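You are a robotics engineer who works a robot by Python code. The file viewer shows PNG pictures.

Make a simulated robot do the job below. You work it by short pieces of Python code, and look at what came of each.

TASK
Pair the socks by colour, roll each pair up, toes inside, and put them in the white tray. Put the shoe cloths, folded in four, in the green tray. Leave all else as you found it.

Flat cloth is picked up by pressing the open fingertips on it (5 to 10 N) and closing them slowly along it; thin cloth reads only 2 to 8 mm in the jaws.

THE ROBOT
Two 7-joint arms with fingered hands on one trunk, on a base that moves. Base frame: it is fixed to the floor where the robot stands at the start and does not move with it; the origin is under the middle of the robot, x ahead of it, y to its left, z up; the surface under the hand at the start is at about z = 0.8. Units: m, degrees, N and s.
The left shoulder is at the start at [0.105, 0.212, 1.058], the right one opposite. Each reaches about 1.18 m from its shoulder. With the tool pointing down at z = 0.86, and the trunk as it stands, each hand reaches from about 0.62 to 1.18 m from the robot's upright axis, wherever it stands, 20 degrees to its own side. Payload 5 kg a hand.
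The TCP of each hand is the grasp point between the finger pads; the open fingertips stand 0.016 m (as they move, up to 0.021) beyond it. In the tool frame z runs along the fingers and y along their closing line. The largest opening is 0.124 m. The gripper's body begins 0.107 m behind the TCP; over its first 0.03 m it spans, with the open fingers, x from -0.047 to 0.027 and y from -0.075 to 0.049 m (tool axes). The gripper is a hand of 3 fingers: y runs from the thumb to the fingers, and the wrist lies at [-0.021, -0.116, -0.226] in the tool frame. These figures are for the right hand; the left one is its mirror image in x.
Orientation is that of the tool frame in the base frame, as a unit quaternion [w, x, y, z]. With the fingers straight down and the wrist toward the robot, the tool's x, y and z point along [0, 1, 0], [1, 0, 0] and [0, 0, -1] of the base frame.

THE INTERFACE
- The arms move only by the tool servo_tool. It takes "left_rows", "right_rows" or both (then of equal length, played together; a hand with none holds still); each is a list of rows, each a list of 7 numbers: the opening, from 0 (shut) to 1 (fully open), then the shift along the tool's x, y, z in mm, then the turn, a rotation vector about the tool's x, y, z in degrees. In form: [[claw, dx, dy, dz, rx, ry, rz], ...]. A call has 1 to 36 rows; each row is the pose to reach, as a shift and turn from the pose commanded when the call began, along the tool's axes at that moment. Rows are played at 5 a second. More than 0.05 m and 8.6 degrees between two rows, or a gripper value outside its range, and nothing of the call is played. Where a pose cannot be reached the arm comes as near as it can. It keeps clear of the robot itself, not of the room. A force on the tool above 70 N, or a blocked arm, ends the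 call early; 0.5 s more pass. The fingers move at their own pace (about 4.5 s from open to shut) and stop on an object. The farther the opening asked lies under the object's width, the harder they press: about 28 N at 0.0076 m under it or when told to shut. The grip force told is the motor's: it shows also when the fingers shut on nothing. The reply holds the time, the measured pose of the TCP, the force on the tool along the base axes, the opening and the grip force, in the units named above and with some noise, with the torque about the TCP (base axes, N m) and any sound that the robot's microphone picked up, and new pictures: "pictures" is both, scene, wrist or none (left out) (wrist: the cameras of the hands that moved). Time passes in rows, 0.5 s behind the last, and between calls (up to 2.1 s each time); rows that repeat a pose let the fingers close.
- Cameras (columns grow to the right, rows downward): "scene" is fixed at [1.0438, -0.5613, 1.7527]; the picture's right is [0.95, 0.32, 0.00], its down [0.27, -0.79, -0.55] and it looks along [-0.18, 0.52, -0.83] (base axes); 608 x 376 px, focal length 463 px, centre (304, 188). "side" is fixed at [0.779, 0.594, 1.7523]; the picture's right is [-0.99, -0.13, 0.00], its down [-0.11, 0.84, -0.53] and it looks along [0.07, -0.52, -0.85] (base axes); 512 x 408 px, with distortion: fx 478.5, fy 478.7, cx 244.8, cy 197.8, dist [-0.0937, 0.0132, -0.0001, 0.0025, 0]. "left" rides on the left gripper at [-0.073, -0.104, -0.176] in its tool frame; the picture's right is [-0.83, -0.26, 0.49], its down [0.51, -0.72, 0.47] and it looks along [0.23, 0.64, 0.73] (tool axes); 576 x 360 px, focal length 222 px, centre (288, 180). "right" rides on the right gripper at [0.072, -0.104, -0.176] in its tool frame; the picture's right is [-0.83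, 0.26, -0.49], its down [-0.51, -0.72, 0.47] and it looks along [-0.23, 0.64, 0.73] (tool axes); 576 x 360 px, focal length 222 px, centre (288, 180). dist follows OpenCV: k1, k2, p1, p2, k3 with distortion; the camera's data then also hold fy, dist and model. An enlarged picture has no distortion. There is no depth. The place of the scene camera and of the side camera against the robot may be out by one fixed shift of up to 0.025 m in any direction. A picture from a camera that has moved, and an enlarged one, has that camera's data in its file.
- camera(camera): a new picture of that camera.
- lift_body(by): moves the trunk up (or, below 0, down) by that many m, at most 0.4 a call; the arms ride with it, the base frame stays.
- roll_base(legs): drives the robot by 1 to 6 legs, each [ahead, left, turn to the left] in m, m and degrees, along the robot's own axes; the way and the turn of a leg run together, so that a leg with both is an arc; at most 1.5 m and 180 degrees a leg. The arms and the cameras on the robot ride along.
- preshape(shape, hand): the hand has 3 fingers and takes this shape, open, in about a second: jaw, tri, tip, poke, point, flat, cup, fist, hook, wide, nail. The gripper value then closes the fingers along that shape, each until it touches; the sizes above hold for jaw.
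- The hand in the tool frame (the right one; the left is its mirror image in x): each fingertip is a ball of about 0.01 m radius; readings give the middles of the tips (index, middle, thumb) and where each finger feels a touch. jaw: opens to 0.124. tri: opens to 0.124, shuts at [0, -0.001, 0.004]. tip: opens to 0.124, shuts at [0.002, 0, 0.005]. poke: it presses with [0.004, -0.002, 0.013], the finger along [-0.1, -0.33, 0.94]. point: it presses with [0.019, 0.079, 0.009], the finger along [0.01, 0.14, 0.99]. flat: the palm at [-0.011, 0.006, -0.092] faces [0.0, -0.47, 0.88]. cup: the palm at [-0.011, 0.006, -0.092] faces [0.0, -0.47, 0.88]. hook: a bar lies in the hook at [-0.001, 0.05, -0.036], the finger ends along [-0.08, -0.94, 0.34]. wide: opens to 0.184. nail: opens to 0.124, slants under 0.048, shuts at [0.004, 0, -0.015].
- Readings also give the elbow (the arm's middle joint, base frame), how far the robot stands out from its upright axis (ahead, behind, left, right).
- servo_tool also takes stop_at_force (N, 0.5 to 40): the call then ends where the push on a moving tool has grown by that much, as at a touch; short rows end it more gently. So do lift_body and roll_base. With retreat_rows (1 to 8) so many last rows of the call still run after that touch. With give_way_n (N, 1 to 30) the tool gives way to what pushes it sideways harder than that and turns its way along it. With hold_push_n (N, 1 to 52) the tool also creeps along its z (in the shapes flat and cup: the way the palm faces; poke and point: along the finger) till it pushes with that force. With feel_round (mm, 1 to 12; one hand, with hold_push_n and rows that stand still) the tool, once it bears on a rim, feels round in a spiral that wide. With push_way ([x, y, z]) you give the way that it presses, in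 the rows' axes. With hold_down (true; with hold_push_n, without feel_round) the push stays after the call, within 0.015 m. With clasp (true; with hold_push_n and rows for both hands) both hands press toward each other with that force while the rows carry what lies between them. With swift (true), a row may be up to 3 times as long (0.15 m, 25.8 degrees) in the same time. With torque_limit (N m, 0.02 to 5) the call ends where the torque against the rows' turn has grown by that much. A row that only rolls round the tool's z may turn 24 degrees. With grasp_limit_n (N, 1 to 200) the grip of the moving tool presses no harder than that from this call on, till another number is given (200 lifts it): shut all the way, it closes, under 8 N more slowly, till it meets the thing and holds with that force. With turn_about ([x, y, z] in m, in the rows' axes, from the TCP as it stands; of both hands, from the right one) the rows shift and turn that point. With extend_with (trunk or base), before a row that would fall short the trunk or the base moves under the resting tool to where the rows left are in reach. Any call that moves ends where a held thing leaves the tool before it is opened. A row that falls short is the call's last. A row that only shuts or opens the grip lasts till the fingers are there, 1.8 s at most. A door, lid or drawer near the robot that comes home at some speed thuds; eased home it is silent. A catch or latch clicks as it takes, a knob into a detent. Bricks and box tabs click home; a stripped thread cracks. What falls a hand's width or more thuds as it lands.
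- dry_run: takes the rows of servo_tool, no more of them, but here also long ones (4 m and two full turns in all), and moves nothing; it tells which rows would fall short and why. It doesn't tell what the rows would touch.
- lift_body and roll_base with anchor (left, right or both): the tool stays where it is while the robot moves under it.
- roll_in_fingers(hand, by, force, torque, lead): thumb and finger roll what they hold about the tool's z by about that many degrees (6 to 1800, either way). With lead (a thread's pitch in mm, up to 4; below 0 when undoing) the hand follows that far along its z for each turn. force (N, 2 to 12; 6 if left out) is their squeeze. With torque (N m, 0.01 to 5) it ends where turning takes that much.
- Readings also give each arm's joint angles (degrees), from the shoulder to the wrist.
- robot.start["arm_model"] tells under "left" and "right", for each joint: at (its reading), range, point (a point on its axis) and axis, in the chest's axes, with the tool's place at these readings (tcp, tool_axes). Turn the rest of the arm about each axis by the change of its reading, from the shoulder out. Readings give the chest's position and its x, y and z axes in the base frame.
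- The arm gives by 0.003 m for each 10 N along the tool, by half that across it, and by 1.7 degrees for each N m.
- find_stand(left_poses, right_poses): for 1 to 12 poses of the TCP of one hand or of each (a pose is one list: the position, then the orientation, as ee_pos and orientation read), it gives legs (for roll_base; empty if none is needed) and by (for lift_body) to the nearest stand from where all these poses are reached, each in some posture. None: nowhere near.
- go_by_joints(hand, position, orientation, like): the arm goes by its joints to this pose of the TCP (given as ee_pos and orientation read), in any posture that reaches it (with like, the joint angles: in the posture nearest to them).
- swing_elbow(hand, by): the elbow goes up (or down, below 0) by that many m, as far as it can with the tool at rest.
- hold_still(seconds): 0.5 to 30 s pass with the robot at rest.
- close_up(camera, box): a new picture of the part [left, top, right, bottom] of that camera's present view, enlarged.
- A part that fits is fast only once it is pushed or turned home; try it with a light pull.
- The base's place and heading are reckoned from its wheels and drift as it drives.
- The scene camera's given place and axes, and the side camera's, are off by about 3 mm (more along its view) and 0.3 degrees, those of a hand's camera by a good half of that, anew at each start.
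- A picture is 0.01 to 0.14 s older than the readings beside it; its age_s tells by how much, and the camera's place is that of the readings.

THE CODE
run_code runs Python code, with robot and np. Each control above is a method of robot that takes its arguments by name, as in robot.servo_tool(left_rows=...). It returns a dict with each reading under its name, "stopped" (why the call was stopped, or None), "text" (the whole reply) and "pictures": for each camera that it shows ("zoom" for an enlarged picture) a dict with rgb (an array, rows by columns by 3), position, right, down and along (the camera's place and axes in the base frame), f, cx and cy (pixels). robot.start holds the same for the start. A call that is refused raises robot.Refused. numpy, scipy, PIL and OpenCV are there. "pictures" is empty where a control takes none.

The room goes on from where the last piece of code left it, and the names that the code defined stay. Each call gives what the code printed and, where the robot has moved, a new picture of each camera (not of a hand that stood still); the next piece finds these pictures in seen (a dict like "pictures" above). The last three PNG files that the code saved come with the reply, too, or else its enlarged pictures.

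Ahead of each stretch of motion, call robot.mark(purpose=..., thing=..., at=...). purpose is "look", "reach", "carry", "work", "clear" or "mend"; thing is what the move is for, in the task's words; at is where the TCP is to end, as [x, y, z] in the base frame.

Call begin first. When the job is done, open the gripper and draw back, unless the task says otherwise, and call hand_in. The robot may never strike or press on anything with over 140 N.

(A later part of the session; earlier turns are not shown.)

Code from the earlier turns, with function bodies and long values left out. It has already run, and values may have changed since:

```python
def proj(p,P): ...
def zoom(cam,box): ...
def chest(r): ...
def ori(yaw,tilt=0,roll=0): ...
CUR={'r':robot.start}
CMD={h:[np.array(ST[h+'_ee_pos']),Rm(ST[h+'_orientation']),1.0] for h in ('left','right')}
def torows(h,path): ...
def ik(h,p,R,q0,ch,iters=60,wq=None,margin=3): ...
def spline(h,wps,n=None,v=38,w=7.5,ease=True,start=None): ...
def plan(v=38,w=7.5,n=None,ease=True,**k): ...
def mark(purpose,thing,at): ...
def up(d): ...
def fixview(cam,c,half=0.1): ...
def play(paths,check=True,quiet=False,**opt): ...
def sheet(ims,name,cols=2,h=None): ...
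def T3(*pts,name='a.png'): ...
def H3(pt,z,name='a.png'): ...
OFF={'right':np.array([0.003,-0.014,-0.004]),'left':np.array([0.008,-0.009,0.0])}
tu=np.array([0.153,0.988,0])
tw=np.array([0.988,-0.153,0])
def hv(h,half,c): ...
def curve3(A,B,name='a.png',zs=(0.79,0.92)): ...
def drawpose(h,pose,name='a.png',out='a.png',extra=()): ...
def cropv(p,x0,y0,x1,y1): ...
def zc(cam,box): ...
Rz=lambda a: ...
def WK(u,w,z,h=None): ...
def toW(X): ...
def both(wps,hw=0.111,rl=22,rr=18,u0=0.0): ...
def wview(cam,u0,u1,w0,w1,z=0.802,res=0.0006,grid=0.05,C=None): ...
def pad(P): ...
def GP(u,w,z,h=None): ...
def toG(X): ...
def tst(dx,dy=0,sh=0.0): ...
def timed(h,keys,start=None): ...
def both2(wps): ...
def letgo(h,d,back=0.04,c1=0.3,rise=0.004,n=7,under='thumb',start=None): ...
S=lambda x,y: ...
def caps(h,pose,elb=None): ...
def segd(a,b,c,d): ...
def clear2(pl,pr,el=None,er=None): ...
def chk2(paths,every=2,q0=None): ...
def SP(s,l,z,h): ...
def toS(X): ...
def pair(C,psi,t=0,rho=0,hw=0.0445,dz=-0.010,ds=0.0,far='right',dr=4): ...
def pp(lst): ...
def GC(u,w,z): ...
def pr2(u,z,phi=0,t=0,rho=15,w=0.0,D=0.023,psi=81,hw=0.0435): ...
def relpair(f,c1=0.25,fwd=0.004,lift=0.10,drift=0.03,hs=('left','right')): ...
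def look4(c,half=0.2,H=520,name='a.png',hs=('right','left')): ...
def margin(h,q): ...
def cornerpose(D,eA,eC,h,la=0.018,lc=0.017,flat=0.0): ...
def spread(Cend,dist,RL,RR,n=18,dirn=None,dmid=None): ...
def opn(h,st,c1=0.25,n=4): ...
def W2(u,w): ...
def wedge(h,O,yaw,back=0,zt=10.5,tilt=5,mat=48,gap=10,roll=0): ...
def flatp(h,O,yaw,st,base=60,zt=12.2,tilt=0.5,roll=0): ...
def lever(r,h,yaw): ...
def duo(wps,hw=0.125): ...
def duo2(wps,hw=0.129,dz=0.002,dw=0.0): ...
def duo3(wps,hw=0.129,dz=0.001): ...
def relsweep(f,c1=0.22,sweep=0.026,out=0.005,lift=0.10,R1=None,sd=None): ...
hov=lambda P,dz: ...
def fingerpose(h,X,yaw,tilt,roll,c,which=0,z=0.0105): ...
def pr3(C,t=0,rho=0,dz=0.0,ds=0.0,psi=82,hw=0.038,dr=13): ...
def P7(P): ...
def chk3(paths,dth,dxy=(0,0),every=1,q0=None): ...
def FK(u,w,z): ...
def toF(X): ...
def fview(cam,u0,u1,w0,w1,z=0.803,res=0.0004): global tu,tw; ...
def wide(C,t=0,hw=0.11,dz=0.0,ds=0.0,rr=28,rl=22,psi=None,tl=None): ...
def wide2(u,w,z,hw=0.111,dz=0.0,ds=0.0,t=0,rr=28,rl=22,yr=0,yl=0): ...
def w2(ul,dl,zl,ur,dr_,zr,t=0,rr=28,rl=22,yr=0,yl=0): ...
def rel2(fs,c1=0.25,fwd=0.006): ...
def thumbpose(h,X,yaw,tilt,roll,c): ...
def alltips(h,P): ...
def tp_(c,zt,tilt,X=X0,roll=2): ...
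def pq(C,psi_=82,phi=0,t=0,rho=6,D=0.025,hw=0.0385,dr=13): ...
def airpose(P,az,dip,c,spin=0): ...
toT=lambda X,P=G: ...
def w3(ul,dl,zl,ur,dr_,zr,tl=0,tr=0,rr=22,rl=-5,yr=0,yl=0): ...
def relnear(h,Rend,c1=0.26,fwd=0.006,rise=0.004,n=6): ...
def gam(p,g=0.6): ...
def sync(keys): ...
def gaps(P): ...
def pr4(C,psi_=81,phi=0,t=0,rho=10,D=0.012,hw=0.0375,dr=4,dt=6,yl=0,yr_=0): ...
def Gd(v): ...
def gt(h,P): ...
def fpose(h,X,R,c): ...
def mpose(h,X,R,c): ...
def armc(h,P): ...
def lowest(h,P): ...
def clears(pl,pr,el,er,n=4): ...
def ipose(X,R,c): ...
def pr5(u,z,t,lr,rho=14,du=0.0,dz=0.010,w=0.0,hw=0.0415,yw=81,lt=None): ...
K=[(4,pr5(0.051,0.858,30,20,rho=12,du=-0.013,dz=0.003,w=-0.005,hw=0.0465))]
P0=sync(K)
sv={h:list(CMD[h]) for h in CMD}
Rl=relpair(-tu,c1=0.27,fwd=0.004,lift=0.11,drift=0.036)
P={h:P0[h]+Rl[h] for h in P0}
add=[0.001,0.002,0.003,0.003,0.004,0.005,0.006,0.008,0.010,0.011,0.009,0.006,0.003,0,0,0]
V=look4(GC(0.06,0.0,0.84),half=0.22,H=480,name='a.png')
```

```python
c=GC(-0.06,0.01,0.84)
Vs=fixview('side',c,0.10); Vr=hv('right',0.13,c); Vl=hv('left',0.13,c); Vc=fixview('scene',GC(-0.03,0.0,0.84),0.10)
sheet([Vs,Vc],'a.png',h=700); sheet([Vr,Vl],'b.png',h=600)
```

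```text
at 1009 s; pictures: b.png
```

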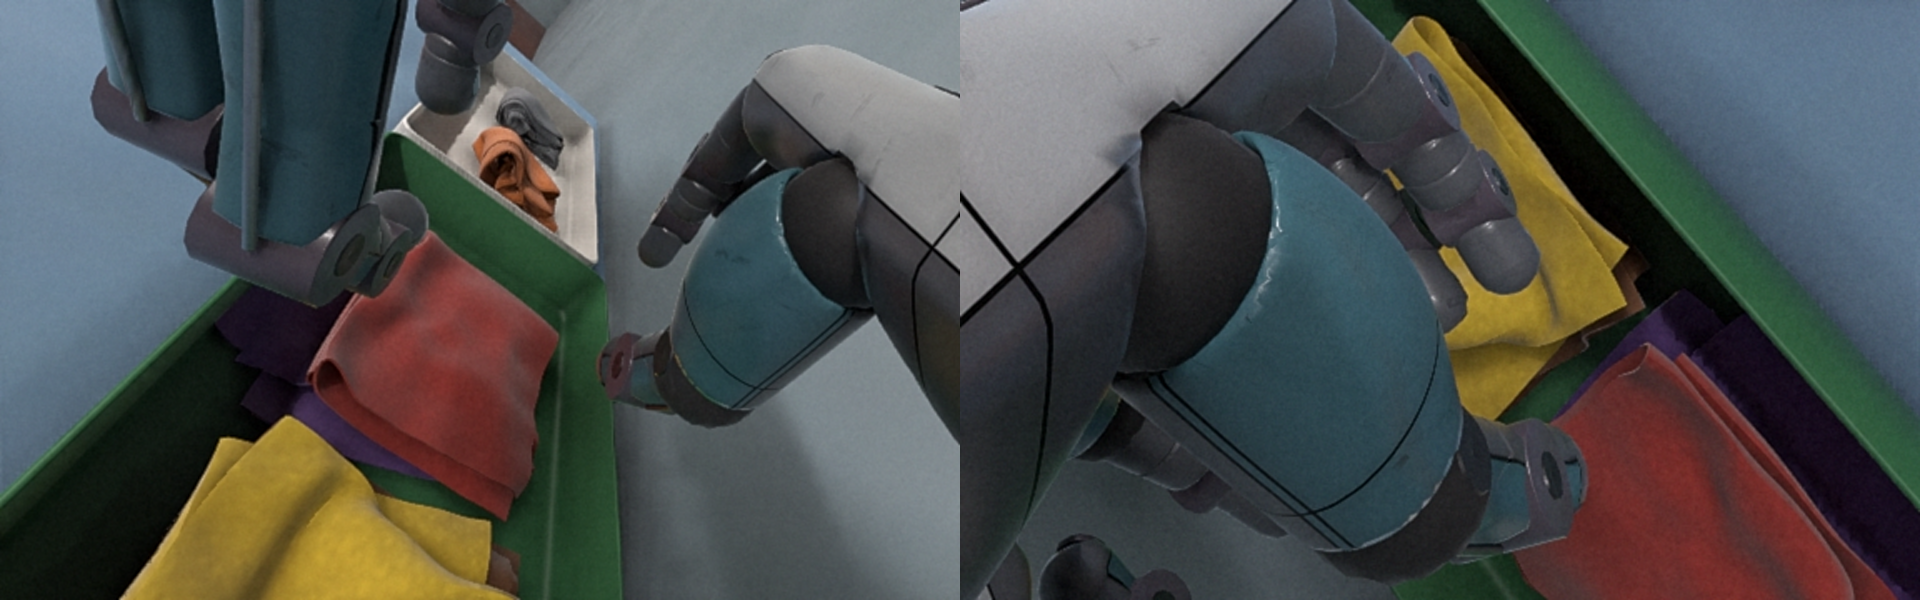

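```python
Vs=fixview('side',GC(-0.055,0.01,0.84),0.085); 
sheet([Vs],'a.png',h=1000)
Vs2=fixview('side',GC(-0.035,0.04,0.845),0.05); 
sheet([gam(Vs2,0.7) if 'gam' in globals() else Vs2],'b.png',h=900)
```

```text
at 1009 s; pictures: a.png, b.png
```

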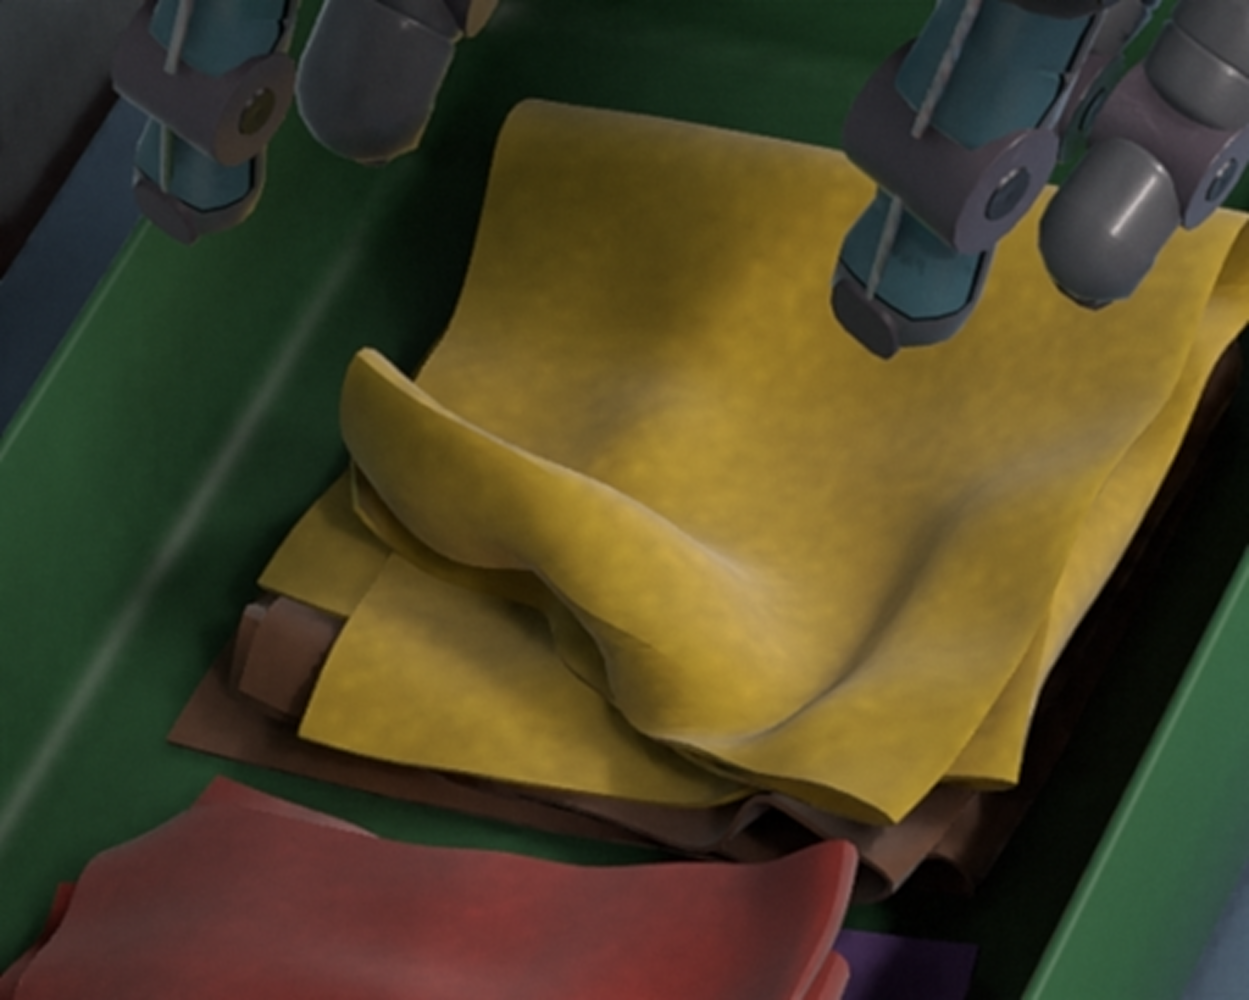

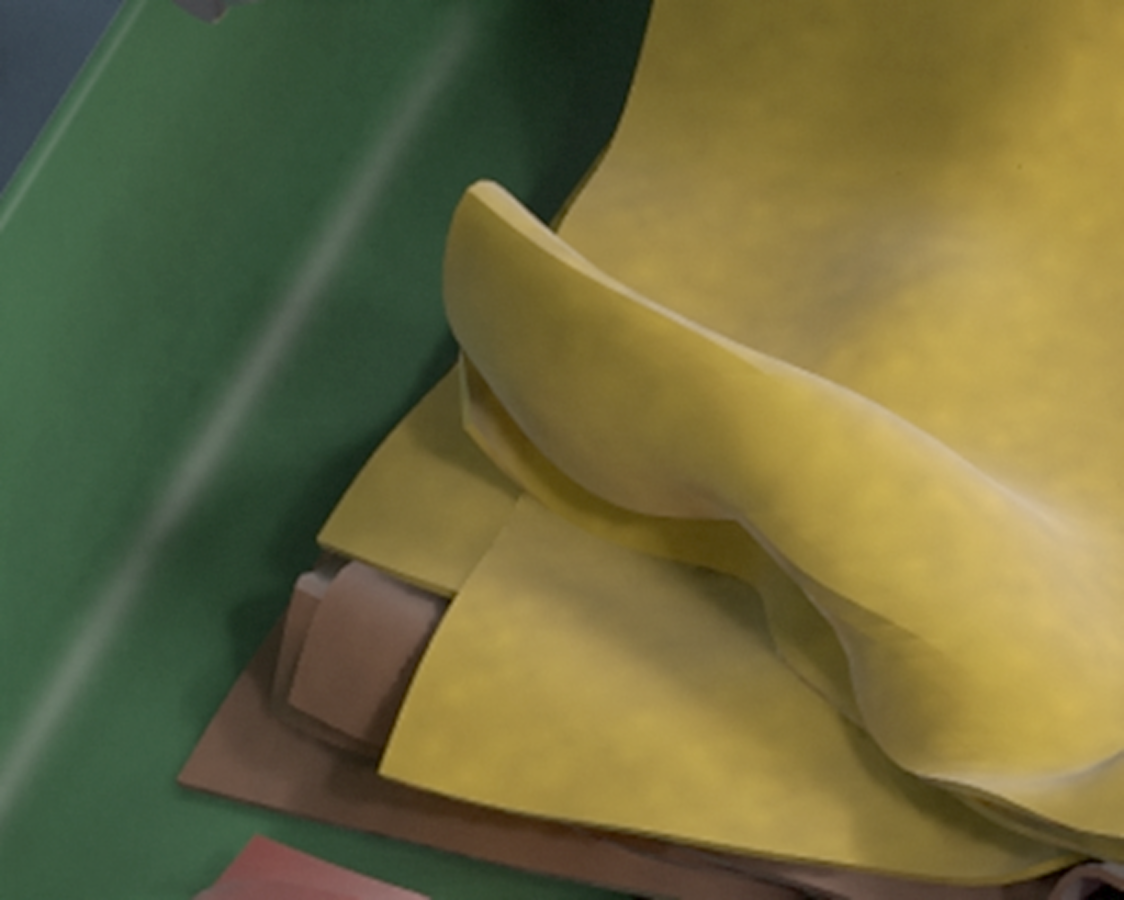

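```python
p0,R0r,c0=CMD['right']
Wp=[(p0+np.array([-0.07,-0.10,0.045]),ori(62,25,-8),0.6),(np.array([0.93,-0.53,1.03]),ori(25,15,0),1.0)]
PR=plan(right=Wp)
print(len(PR['right']))
q=chk2(PR)
ch=chest(CUR['r']); qq=np.array(CUR['r']['right_joint angles'])
for x in PR['right']:
    qq,ep,ea,L=ik('right',x[0],x[1],qq,ch)
print('elbow',L[3])
print(robot.dry_run(right_rows=torows('right',PR['right']))['text'][:600])
```

```text
14
0 (np.float64(0.042), 6, 8) {'left': (0, 0, 73), 'right': (0, 0, 58)}
2 (np.float64(0.035), 6, 6) {'left': (0, 0, 73), 'right': (0, 0, 67)}
4 (np.float64(0.028), 6, 3) {'left': (0, 0, 73), 'right': (0, 0, 77)}
6 (np.float64(0.024), 6, 3) {'left': (0, 0, 73), 'right': (0, 0, 87)}
8 (np.float64(0.036), 6, 3) {'left': (0, 0, 73), 'right': (0, 0, 97)}
10 (np.float64(0.083), 6, 3) {'left': (0, 0, 73), 'right': (0, 0, 106)}
12 (np.float64(0.135), 6, 3) {'left': (0, 0, 73), 'right': (0, 0, 112)}
13 (np.float64(0.143), 6, 3) {'left': (0, 0, 73), 'right': (0, 0, 113)}
{'left': array([ 132.,   11., -105.,   74.,   97.,  -65.,  -47.]), 'right': array([104.,  82., -70., 114.,  83., -43.,   8.])}
elbow [ 0.38737887 -0.81398223  1.18354569]
every row is in reach
right fingertips at the last pose, as now bent (base frame): [[0.956, -0.517, 1.032], [0.919, -0.549, 1.083], [0.906, -0.541, 1.018]]
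at 1009 s; pictures: scene, side
```

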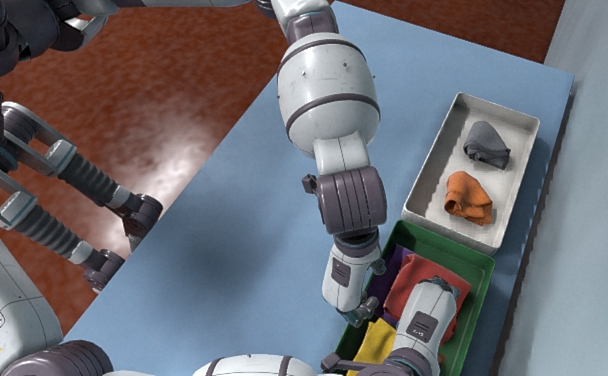

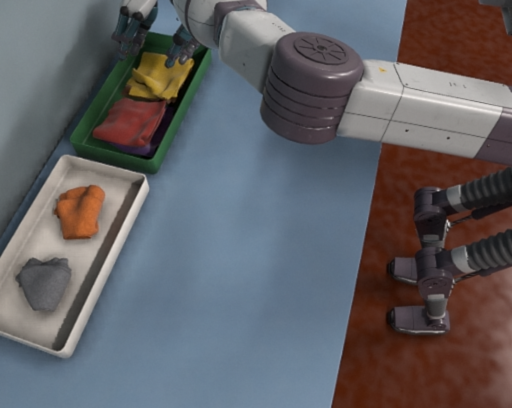

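```python
def camL(pose):
    p,R,c=pose; pos=p-OFF['left']+R@np.array([-0.073,-0.104,-0.176])
    return dict(position=pos,right=R@np.array([-0.83,-0.26,0.49]),down=R@np.array([0.51,-0.72,0.47]),along=R@np.array([0.23,0.64,0.73]),f=222,cx=288,cy=180)
for (u,w,z,t,ro,yw) in [(0.04,0.015,0.935,35,10,-99),(0.03,0.02,0.92,38,5,-99),(0.03,0.02,0.92,38,5,-112)]:
    pose=(GC(u,w,z)+OFF['left'],ori(yw,t,ro),0.3); cam=camL(pose)
    print('cam',toG(cam['position']))
    for nm,X in [('ridge',GC(-0.05,0.06,0.86)),('corner',GC(-0.04,0.06,0.83)),('edge mid',GC(-0.02,0.02,0.84)),('near',GC(-0.005,-0.058,0.836))]+[('cap%d'%i,caps('left',pose)[i][0]) for i in (0,1,2,4)]:
        print('  ',nm,np.round(proj(cam,X)[:2]))
Wp=[(p0+np.array([-0.05,-0.11,0.04]),ori(70,25,-10),0.55),(np.array([0.98,-0.52,1.03]),ori(45,15,0),1.0)]
poseL=(GC(0.035,0.02,0.925)+OFF['left'],ori(-105,38,6),0.3)
WL=[(GC(0.015,-0.06,0.965)+OFF['left'],ori(-101,0,14),0.3),poseL]
PP=plan(right=Wp,left=WL); print(len(PP['left']))
chk2(PP)
print([lowest('left',x) for x in PP['left']])
print(robot.dry_run(**{h+'_rows':torows(h,p) for h,p in PP.items()})['text'][:600])
```

```text
cam [217.6 -86.8 206.9]
   ridge [307. 243.]
   corner [320. 261.]
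   edge mid [340. 253.]
   near [400. 231.]
   cap0 [297. 257.]
   cap1 [270. 260.]
   cap2 [288. 201.]
   cap4 [270. 212.]
cam [216.2 -67.4 189.1]
   ridge [298. 244.]
   corner [311. 265.]
   edge mid [332. 255.]
   near [396. 233.]
   cap0 [297. 257.]
   cap1 [270. 260.]
   cap2 [288. 201.]
   cap4 [270. 212.]
cam [231.1 -23.3 189.1]
   ridge [288. 255.]
   corner [301. 275.]
   edge mid [324. 260.]
   near [384. 230.]
   cap0 [297. 257.]
   cap1 [270. 260.]
   cap2 [288. 201.]
   cap4 [270. 212.]
14
0 (np.float64(0.046), 6, 6) {'left': (0, 0, 73), 'right': (0, 0, 57)}
2 (np.float64(0.036), 6, 3) {'left': (0, 0, 72), 'right': (0, 0, 64)}
4 (np.float64(0.033), 5, 2) {'left': (0, 0, 68), 'right': (0, 0, 72)}
6 (np.float64(0.055), 5, 2) {'left': (0, 0, 62), 'right': (0, 0, 79)}
8 (np.float64(0.118), 5, 2) {'left': (0, 0, 49), 'right': (0, 0, 85)}
10 (np.float64(0.188), 3, 2) {'left': (0, 0, 25), 'right': (0, 0, 92)}
12 (np.float64(0.25), 3, 2) {'left': (19, 3, 5), 'right': (0, 0, 97)}
13 (np.float64(0.259), 3, 2) {'left': (22, 4, 5), 'right': (0, 0, 97)}
{'left': array([ 109.,   -1.,  -69.,    5.,  143.,  -88., -105.]), 'right': array([100.,  73., -63.,  98., 108., -51., -29.])}
[81, 83, 85, 88, 91, 94, 98, 101, 102, 106, 110, 100, 89, 86]
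left hand would fall short: row 12, 13, 14 (row 12: the arm is stretched; short by 0.01 m and 3.0 degrees; the last pose is in reach with the trunk moved by -0.15 m; with extend_with the robot looks for a place from which the rows are in reach)
left fingertips at the last pose, as now bent (base frame): [[1.171, -0.228, 0.941], [1.195, -0.233, 0.943], [1.191, -0.186, 0.907]]
right fingertips at the last pose, as now bent (base frame): [[1.0, -0.499, 1.032], [0.976, -0.542, 1.084], [0.961, -0.539, 1.018]]
at 1009 s; pictures: scene, side
```

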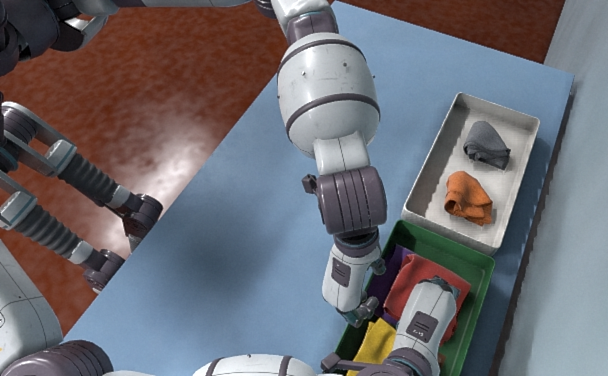

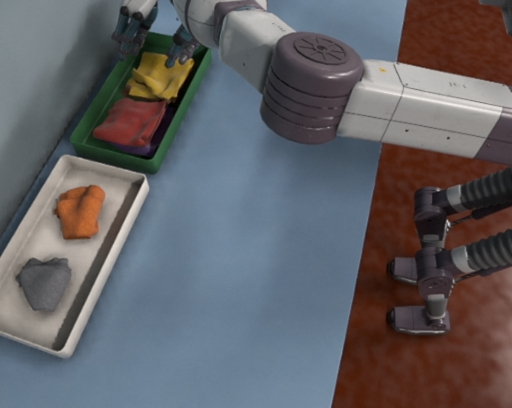

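```python
Wp=[(p0+np.array([-0.035,-0.11,0.04]),ori(73,26,-10),0.5),(np.array([0.98,-0.52,1.03]),ori(45,15,0),1.0)]
PR=plan(right=Wp)
chk2(PR)
mark('clear','red shoe cloth',PR['right'][-1][0])
r=play(PR)
c=GC(-0.04,0.015,0.84)
Vs=fixview('side',c,0.075); Vc=zoom('scene',[335,290,475,376])
sheet([Vs,Vc],'a.png',h=680)
```

```text
0 (np.float64(0.046), 6, 8) {'left': (0, 0, 73), 'right': (0, 0, 57)}
2 (np.float64(0.052), 6, 6) {'left': (0, 0, 73), 'right': (0, 0, 62)}
4 (np.float64(0.053), 6, 3) {'left': (0, 0, 73), 'right': (0, 0, 68)}
6 (np.float64(0.058), 6, 3) {'left': (0, 0, 73), 'right': (0, 0, 75)}
8 (np.float64(0.073), 6, 3) {'left': (0, 0, 73), 'right': (0, 0, 82)}
10 (np.float64(0.094), 6, 3) {'left': (0, 0, 73), 'right': (0, 0, 90)}
12 (np.float64(0.111), 6, 2) {'left': (0, 0, 73), 'right': (0, 0, 96)}
13 (np.float64(0.113), 6, 2) {'left': (0, 0, 73), 'right': (0, 0, 97)}
{'left': array([ 132.,   11., -105.,   74.,   97.,  -65.,  -47.]), 'right': array([100.,  73., -63.,  98., 108., -51., -29.])}
t 1011.9 stopped: None
  right [0.9803, -0.5193, 1.0285] w 0.1001 gf 0.0 F [0.3, 0.1, -0.3] q [100.1, 72.7, -63.0, 97.8, 107.4, -50.9, -28.4] elb [0.4581, -0.7922, 1.1549]
   right joints allow a turn about the tool's z of: [180.0, -150.0]
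at 1012 s; pictures: scene, right, side, a.png
```

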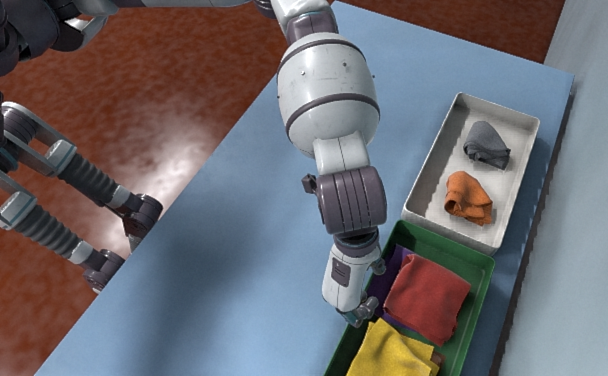

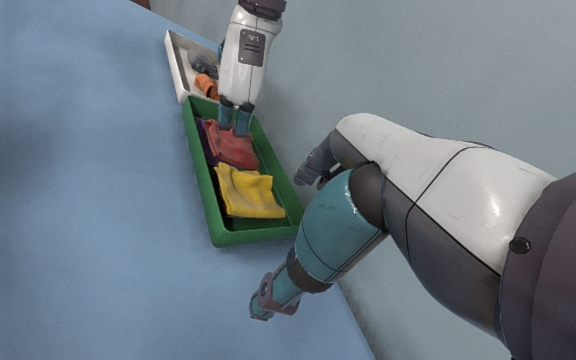

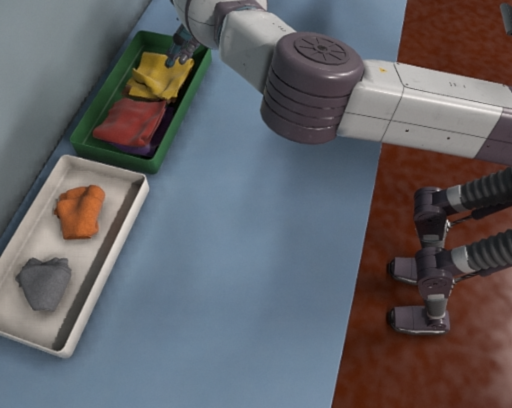

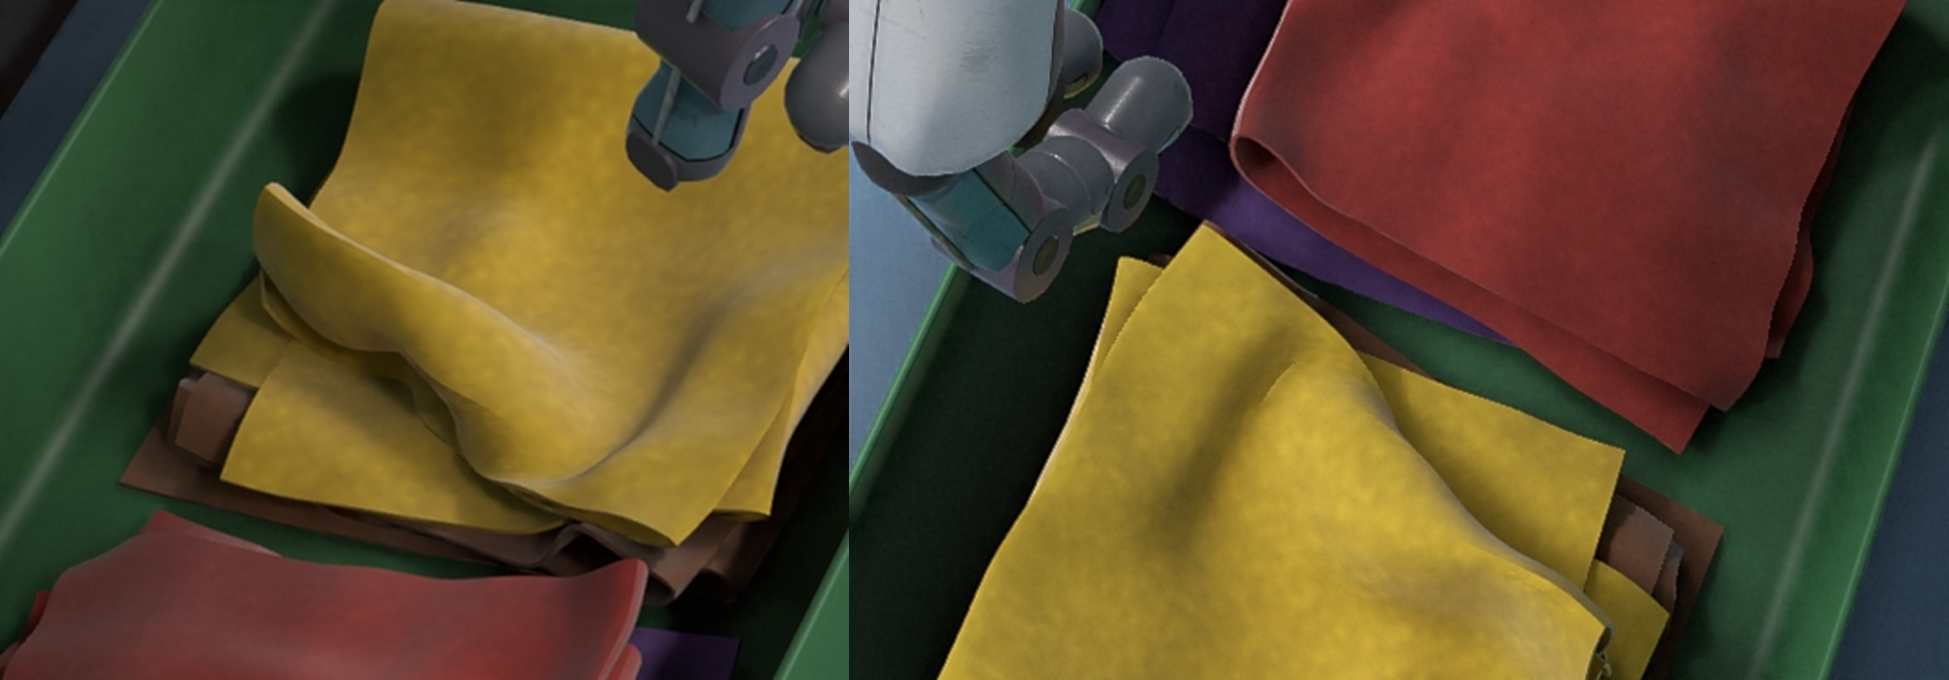

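```python
for nm,a,b in [('ridge top',(272,185),(1605,628)),('3rd corner',(222,480),(1625,450)),('4th corner',(190,360),(1667,612)),('near top',(680,543),(1205,224)),('near low',(770,515),(1118,258)),('tuck?',(265,305),(1610,668)),('brown corner',(122,485),(1722,525)),('red corner',(158,512),(1680,452))]:
    X,e=T3(a,b); print(nm,toG(X),e)
c=GC(-0.045,0.05,0.845)
Vs=fixview('side',c,0.045); Vc=zoom('scene',[410,345,460,376]); Vr=hv('right',0.05,c)
sheet([gam(Vs,0.8),gam(Vc,0.8),gam(Vr,0.7)],'b.png',h=600)
```

```text
ridge top [-60.5  59.   57.7] [0.0003 0.0003]
3rd corner [-5.  55.1 18. ] [0.0008 0.0008]
4th corner [-37.4  76.9  19. ] [0.0013 0.0013]
near top [ -5.6 -59.7  31.7] [0.0002 0.0002]
near low [-22.4 -75.3  28.5] [0.0009 0.0009]
tuck? [-57.2  67.5  21. ] [0. 0.]
brown corner [-6.9 84.   5.8] [0.0009 0.0009]
red corner [ 3.3 68.6 11.7] [0.0012 0.0012]
at 1015 s; pictures: b.png
```

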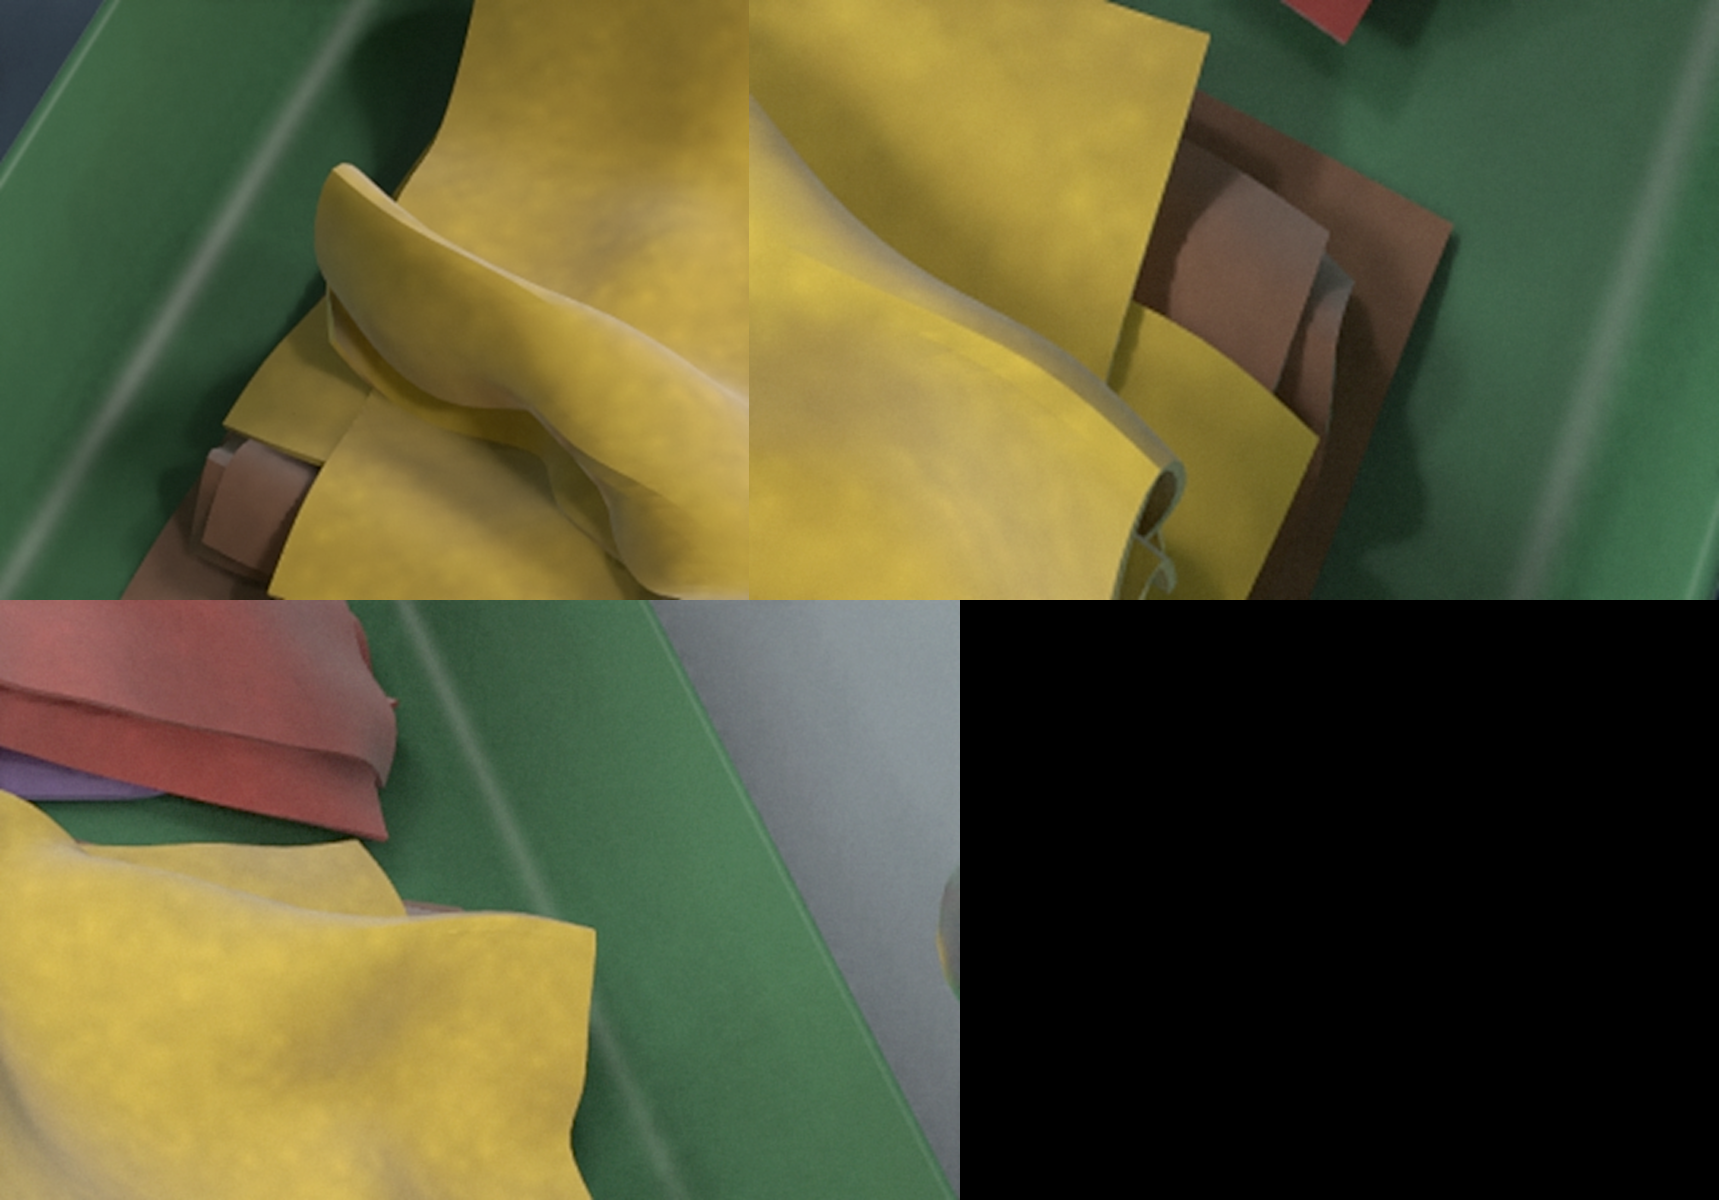

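```python
print([l for l in CUR['r']['text'].split('\n') if l.startswith(('stands','trunk','robot x'))])
for nm,a in [('top cusp',(402,352)),('top e1',(450,408)),('top e2',(465,455)),('top e3',(495,480)),('top e4',(570,495)),('2nd cusp',(412,385)),('2nd e1',(418,415)),('2nd e2',(455,450))]:
    print(nm,[toG(H3(a,0.8+z/1000))[:2].round().tolist()+[z] for z in (20,28,36,44,52)])
for a in [(1270,272),(1330,320),(1365,358),(1395,425),(1450,490),(1500,545),(1560,580),(1605,620)]:
    print(a,[toG(H3(a,0.8+z/1000))[:2].round().tolist()+[z] for z in (28,40,52)])
ch=chest(CUR['r']); q0=np.array(CUR['r']['left_joint angles'])
for yw in (-75,-85,-95,-105):
    for t in (35,45,55):
        o=[]
        for ro in (0,10,20):
            qq=q0.copy()
            pose=(GC(-0.01,0.02,0.86)+OFF['left'],ori(yw,t,ro),0.35)
            for x in spline('left',[pose],n=8): qq,ep,ea,L=ik('left',x[0],x[1],qq,ch)
            o.append((ro,round(ep*1000),int(qq[3]),int(qq[5]),int(qq[6]),lowest('left',pose)))
        print(yw,t,o)
```

```text
['trunk travel left (down, up): [-0.394, 0.17]', 'robot x, y, heading: [0.2168, -0.1323, -0.3]', 'stands out: [0.88, 0.27, 0.35, 0.74]']
top cusp [[-53.0, 31.0, 20], [-46.0, 26.0, 28], [-39.0, 22.0, 36], [-32.0, 17.0, 44], [-25.0, 13.0, 52]]
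top e1 [[-40.0, 13.0, 20], [-33.0, 9.0, 28], [-26.0, 4.0, 36], [-19.0, -0.0, 44], [-12.0, -4.0, 52]]
top e2 [[-27.0, 4.0, 20], [-20.0, -0.0, 28], [-13.0, -5.0, 36], [-6.0, -9.0, 44], [1.0, -13.0, 52]]
top e3 [[-21.0, -6.0, 20], [-15.0, -10.0, 28], [-8.0, -14.0, 36], [-1.0, -18.0, 44], [6.0, -23.0, 52]]
top e4 [[-22.0, -24.0, 20], [-15.0, -28.0, 28], [-8.0, -32.0, 36], [-2.0, -36.0, 44], [5.0, -40.0, 52]]
2nd cusp [[-44.0, 24.0, 20], [-37.0, 20.0, 28], [-30.0, 16.0, 36], [-23.0, 11.0, 44], [-16.0, 7.0, 52]]
2nd e1 [[-35.0, 19.0, 20], [-28.0, 15.0, 28], [-22.0, 10.0, 36], [-14.0, 6.0, 44], [-8.0, 2.0, 52]]
2nd e2 [[-28.0, 7.0, 20], [-21.0, 2.0, 28], [-14.0, -2.0, 36], [-7.0, -6.0, 44], [-0.0, -10.0, 52]]
(1270, 272) [[-8.0, -41.0, 28], [-12.0, -41.0, 40], [-17.0, -41.0, 52]]
(1330, 320) [[-12.0, -23.0, 28], [-17.0, -23.0, 40], [-21.0, -24.0, 52]]
(1365, 358) [[-17.0, -12.0, 28], [-22.0, -12.0, 40], [-26.0, -13.0, 52]]
(1395, 425) [[-29.0, 1.0, 28], [-34.0, 0.0, 40], [-38.0, -1.0, 52]]
(1450, 490) [[-38.0, 18.0, 28], [-42.0, 17.0, 40], [-46.0, 16.0, 52]]
(1500, 545) [[-45.0, 34.0, 28], [-48.0, 32.0, 40], [-52.0, 31.0, 52]]
(1560, 580) [[-46.0, 49.0, 28], [-50.0, 48.0, 40], [-53.0, 47.0, 52]]
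(1605, 620) [[-50.0, 62.0, 28], [-53.0, 60.0, 40], [-57.0, 59.0, 52]]
-75 35 [(0, 0, 44, -47, -79, 25), (10, 0, 57, -33, -75, 25), (20, 0, 65, -20, -69, 26)]
-75 45 [(0, 0, 42, -49, -89, 21), (10, 0, 55, -35, -88, 21), (20, 0, 64, -24, -87, 22)]
-75 55 [(0, 0, 38, -54, -99, -14), (10, 0, 52, -40, -101, -17), (20, 0, 61, -29, -102, -15)]
-85 35 [(0, 0, 23, -65, -91, 25), (10, 0, 44, -48, -88, 25), (20, 0, 56, -35, -87, 26)]
-85 45 [(0, 0, 13, -71, -100, 21), (10, 0, 41, -52, -97, 20), (20, 0, 54, -38, -98, 18)]
-85 55 [(0, 4, 8, -75, -107, -13), (10, 0, 36, -57, -106, -14), (20, 0, 50, -44, -108, -21)]
-95 35 [(0, 17, 17, -73, -97, 25), (10, 0, 24, -66, -100, 25), (20, 0, 44, -51, -99, 26)]
-95 45 [(0, 23, 17, -75, -101, 21), (10, 1, 8, -75, -109, 21), (20, 0, 40, -55, -106, 5)]
-95 55 [(0, 29, 17, -77, -104, -12), (10, 8, 13, -75, -111, -12), (20, 0, 33, -61, -112, -17)]
-105 35 [(0, 38, 5, -84, -104, 25), (10, 17, 5, -80, -110, 25), (20, 0, 22, -69, -110, 26)]
-105 45 [(0, 44, 5, -86, -106, 21), (10, 24, 17, -77, -108, 21), (20, 3, 8, -77, -117, 12)]
-105 55 [(0, 51, 17, -81, -104, -13), (10, 31, 17, -78, -110, -12), (20, 11, 15, -76, -116, -15)]
at 1015 s; pictures: none, as the robot has not moved
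```

```python
A=[(300,208),(345,235),(400,258),(450,280),(500,318),(545,358)]
B=[(1600,632),(1555,592),(1495,555),(1440,498),(1385,440),(1340,385)]
c=GC(-0.04,0.015,0.84)
Vs=fixview('side',c,0.075); Vc=zoom('scene',[335,290,475,376]); sheet([Vs,Vc],'a.png',h=680)
X=curve3(A,B); print([toG(x).round().tolist() for x in X])
def RP(u,w,z,t=0,c=0.3,yw=64,rho=12): return (GC(u/1000,w/1000,0.8+z/1000)+OFF['right'],ori(yw,t,-rho),c)
def LT(u,w,z,t=42,c=0.16,yw=-88,ro=12):
    "left pose from the thumb tip's middle"
    R=ori(yw,t,ro); g=0.0105+0.062*c
    return (GC(u/1000,w/1000,0.8+z/1000)-R@np.array([0,-g,0.004])+OFF['left'],R,c)
PP=plan(right=[RP(-120,-10,185,8,0.55,58,8),RP(-57,42,105)],left=[(GC(0.02,-0.08,0.96)+OFF['left'],ori(-95,5,16),0.24),LT(45,-25,85)])
print(len(PP['left'])); q=chk2(PP)
print([lowest('left',x) for x in PP['left']],[lowest('right',x) for x in PP['right']])
print(robot.dry_run(**{h+'_rows':torows(h,p) for h,p in PP.items()})['text'][:300])
ch=chest(CUR['r'])
for nm,pr,pl in [('pinch',RP(-57,42,44,c=0.3),LT(45,-25,85)),('enter',RP(-72,44,74,15,0),LT(-20,-18,34)),('in',RP(-72,44,74,15,0),LT(-52,-12,34)),('in2',RP(-72,44,74,25,0,70),LT(-50,-18,34,yw=-92)),('far',RP(-150,0,170,15,0.4),LT(-45,45,45,yw=-80,ro=15))]:
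    qr,ep,ea,Lr=ik('right',pr[0],pr[1],q['right'],ch); ql,ep2,ea2,Ll=ik('left',pl[0],pl[1],q['left'],ch)
    print(nm,round(ep*1000),int(qr[3]),round(ep2*1000),int(ql[3]),clears(pl,pr,Ll[3],Lr[3]),lowest('left',pl),lowest('right',pr))
```

```text
(300, 208) [([1.207, -0.316, 0.854], 1.0)]
(345, 235) [([1.195, -0.311, 0.852], 1.4)]
(400, 258) [([1.181, -0.306, 0.852], 1.3)]
(450, 280) [([1.167, -0.298, 0.854], 1.4)]
(500, 318) [([1.153, -0.29, 0.852], 1.0)]
(545, 358) [([1.141, -0.282, 0.849], 9.0)]
[[-59.0, 52.0, 54.0], [-56.0, 40.0, 52.0], [-52.0, 25.0, 52.0], [-47.0, 10.0, 54.0], [-41.0, -5.0, 52.0], [-35.0, -18.0, 50.0]]
14
0 (np.float64(0.109), 6, 3) {'left': (0, 0, 74), 'right': (0, 0, 97)}
2 (np.float64(0.096), 6, 3) {'left': (0, 0, 75), 'right': (0, 0, 93)}
4 (np.float64(0.08), 5, 2) {'left': (0, 0, 76), 'right': (0, 0, 88)}
6 (np.float64(0.062), 5, 3) {'left': (0, 0, 75), 'right': (0, 0, 82)}
8 (np.float64(0.047), 5, 3) {'left': (0, 0, 73), 'right': (0, 0, 75)}
10 (np.float64(0.037), 5, 3) {'left': (0, 0, 67), 'right': (0, 0, 67)}
12 (np.float64(0.027), 4, 3) {'left': (0, 0, 59), 'right': (0, 0, 61)}
13 (np.float64(0.025), 4, 3) {'left': (0, 0, 58), 'right': (0, 0, 60)}
{'left': array([ 94.,  23., -64.,  59., 138., -48., -90.]), 'right': array([107.,  31., -73.,  60.,  92., -58., -46.])}
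[81, 83, 84, 85, 86, 86, 85, 79, 74, 70, 68, 63, 60, 60] [173, 171, 168, 144, 132, 123, 116, 114, 114, 114, 94, 70, 55, 50]
every row is in reach
left fingertips at the last pose, as now bent (base frame): [[1.136, -0.226, 0.919], [1.159, -0.222, 0.922], [1.142, -0.182, 0.882]]
right fingertips at the last pose, as now bent (base frame): [[1.226, -0.248, 0.899], [1.194, -0.314, 0.962], [1.164, -0.375, 0.901]]
pinch 0 58 0 58 [(13, 4, 3), (25, 4, 2), (28, 2, 3), (33, 4, 6)] 60 25
enter 0 62 0 53 [(7, 5, 3), (11, 4, 3), (11, 5, 2), (15, 4, 2)] 21 38
in 0 62 0 51 [(1, 5, 3), (7, 4, 0), (7, 4, 3), (7, 5, 2)] 21 38
in2 0 57 0 48 [(2, 5, 3), (6, 4, 3), (6, 5, 2), (10, 4, 2)] 21 40
far 0 75 0 46 [(40, 3, 2), (45, 2, 2), (47, 3, 4), (51, 2, 4)] 23 89
at 1018 s; pictures: scene, right, side, a.png
```

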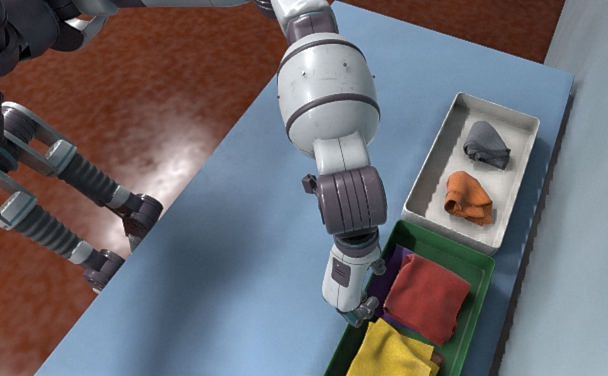

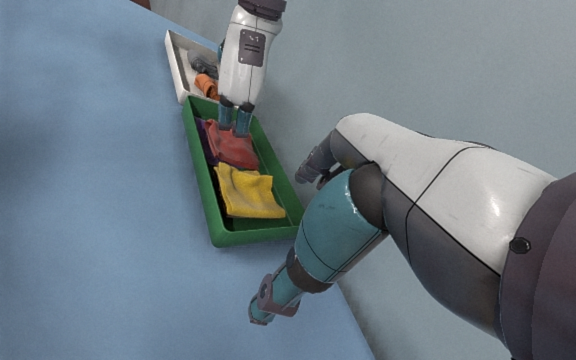

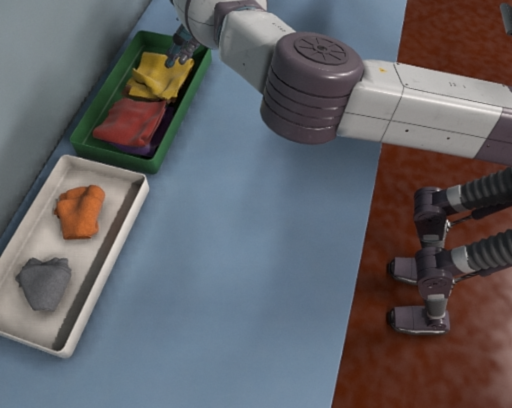

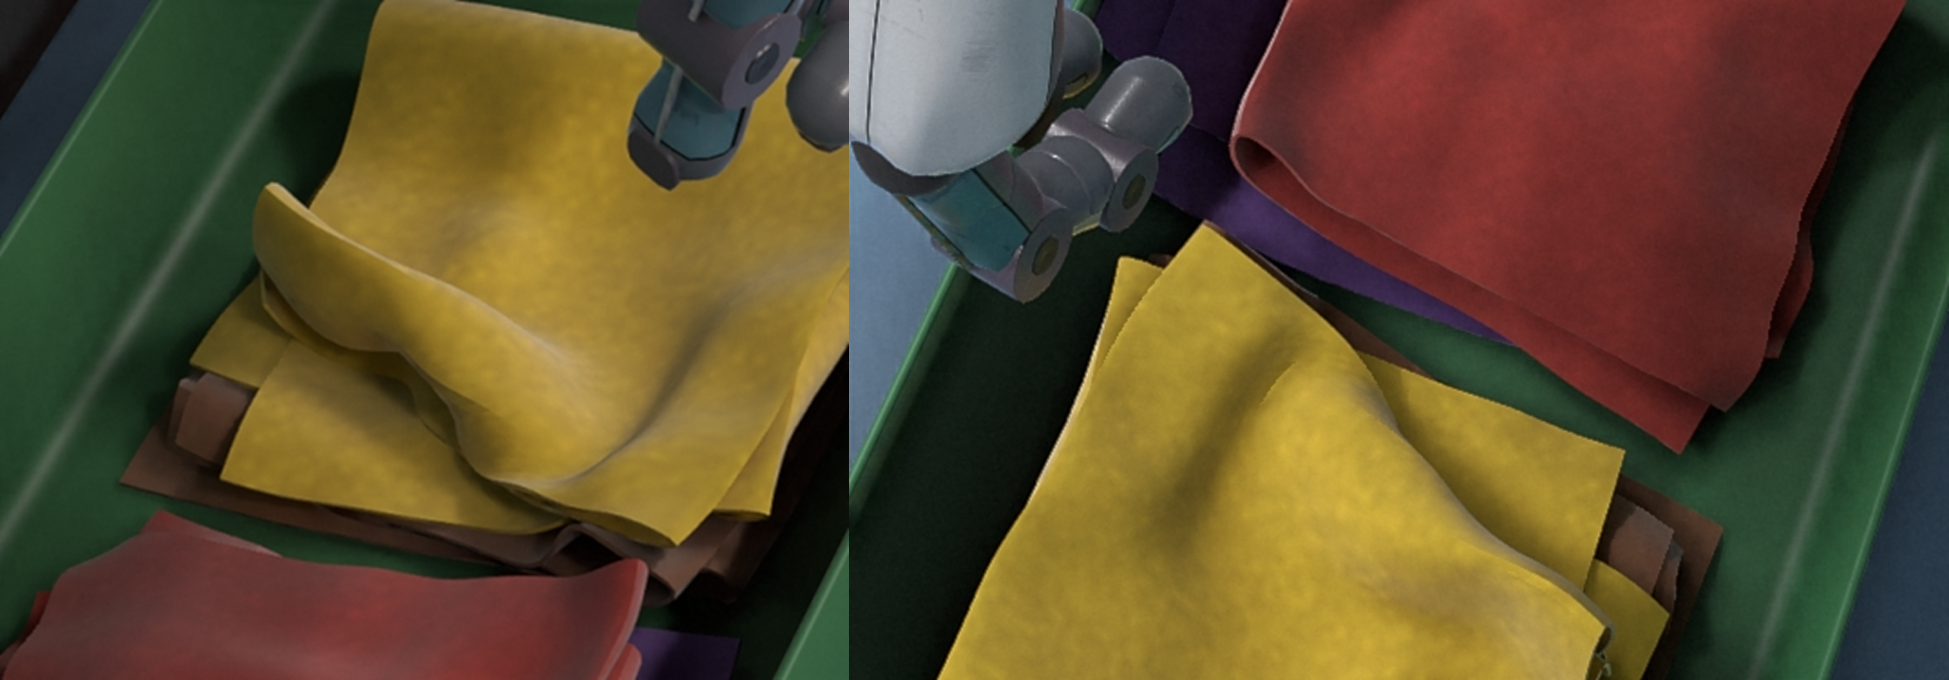

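```python
for yw,t,rho in [(64,15,0),(72,20,0),(72,20,-5),(81,20,0),(64,25,-5),(55,20,-8)]:
    pr=RP(-70,46,74,t,0,yw,rho)
    qr,ep,ea,Lr=ik('right',pr[0],pr[1],q['right'],ch)
    pp=RP(-58,44,44,0,0.3,yw,rho); qp,epp,_,_=ik('right',pp[0],pp[1],q['right'],ch)
    o=[]
    for pl in [LT(-52,-12,34),LT(-52,-12,34,ro=20),LT(-52,-12,34,ro=20,yw=-95),LT(-52,-12,34,ro=20,c=0.1)]:
        ql,ep2,ea2,Ll=ik('left',pl[0],pl[1],q['left'],ch); o.append((int(ql[3]),clears(pl,pr,Ll[3],Lr[3])[0],lowest('left',pl)))
    print((yw,t,rho),round(ep*1000),qr.round()[3:],'pinch',round(epp*1000),int(qp[3]),lowest('right',pp),o)
```

```text
(64, 15, 0) 0 [ 48. 110. -61. -63.] pinch 0 42 27 [(51, (9, 4, 0), 21), (60, (10, 4, 0), 21), (52, (12, 4, 0), 21), (60, (12, 4, 0), 21)]
(72, 20, 0) 0 [ 37. 116. -69. -77.] pinch 0 34 27 [(51, (8, 5, 3), 21), (60, (11, 4, 0), 21), (52, (14, 4, 0), 21), (60, (13, 4, 0), 21)]
(72, 20, -5) 0 [ 25. 118. -76. -80.] pinch 0 18 26 [(51, (10, 4, 0), 21), (60, (11, 4, 0), 21), (52, (14, 4, 0), 21), (60, (12, 4, 2), 21)]
(81, 20, 0) 0 [  9. 118. -84. -95.] pinch 0 19 27 [(51, (5, 5, 3), 21), (60, (11, 4, 2), 21), (52, (14, 5, 3), 21), (60, (11, 4, 2), 21)]
(64, 25, -5) 0 [ 41. 119. -65. -72.] pinch 0 32 24 [(51, (9, 4, 0), 21), (60, (10, 4, 0), 21), (52, (12, 4, 0), 21), (60, (12, 4, 0), 21)]
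(55, 20, -8) 0 [ 48. 114. -58. -57.] pinch 0 37 18 [(51, (7, 4, 0), 21), (60, (8, 4, 0), 21), (52, (11, 4, 0), 21), (60, (10, 4, 0), 21)]
at 1018 s; pictures: none, as the robot has not moved
```

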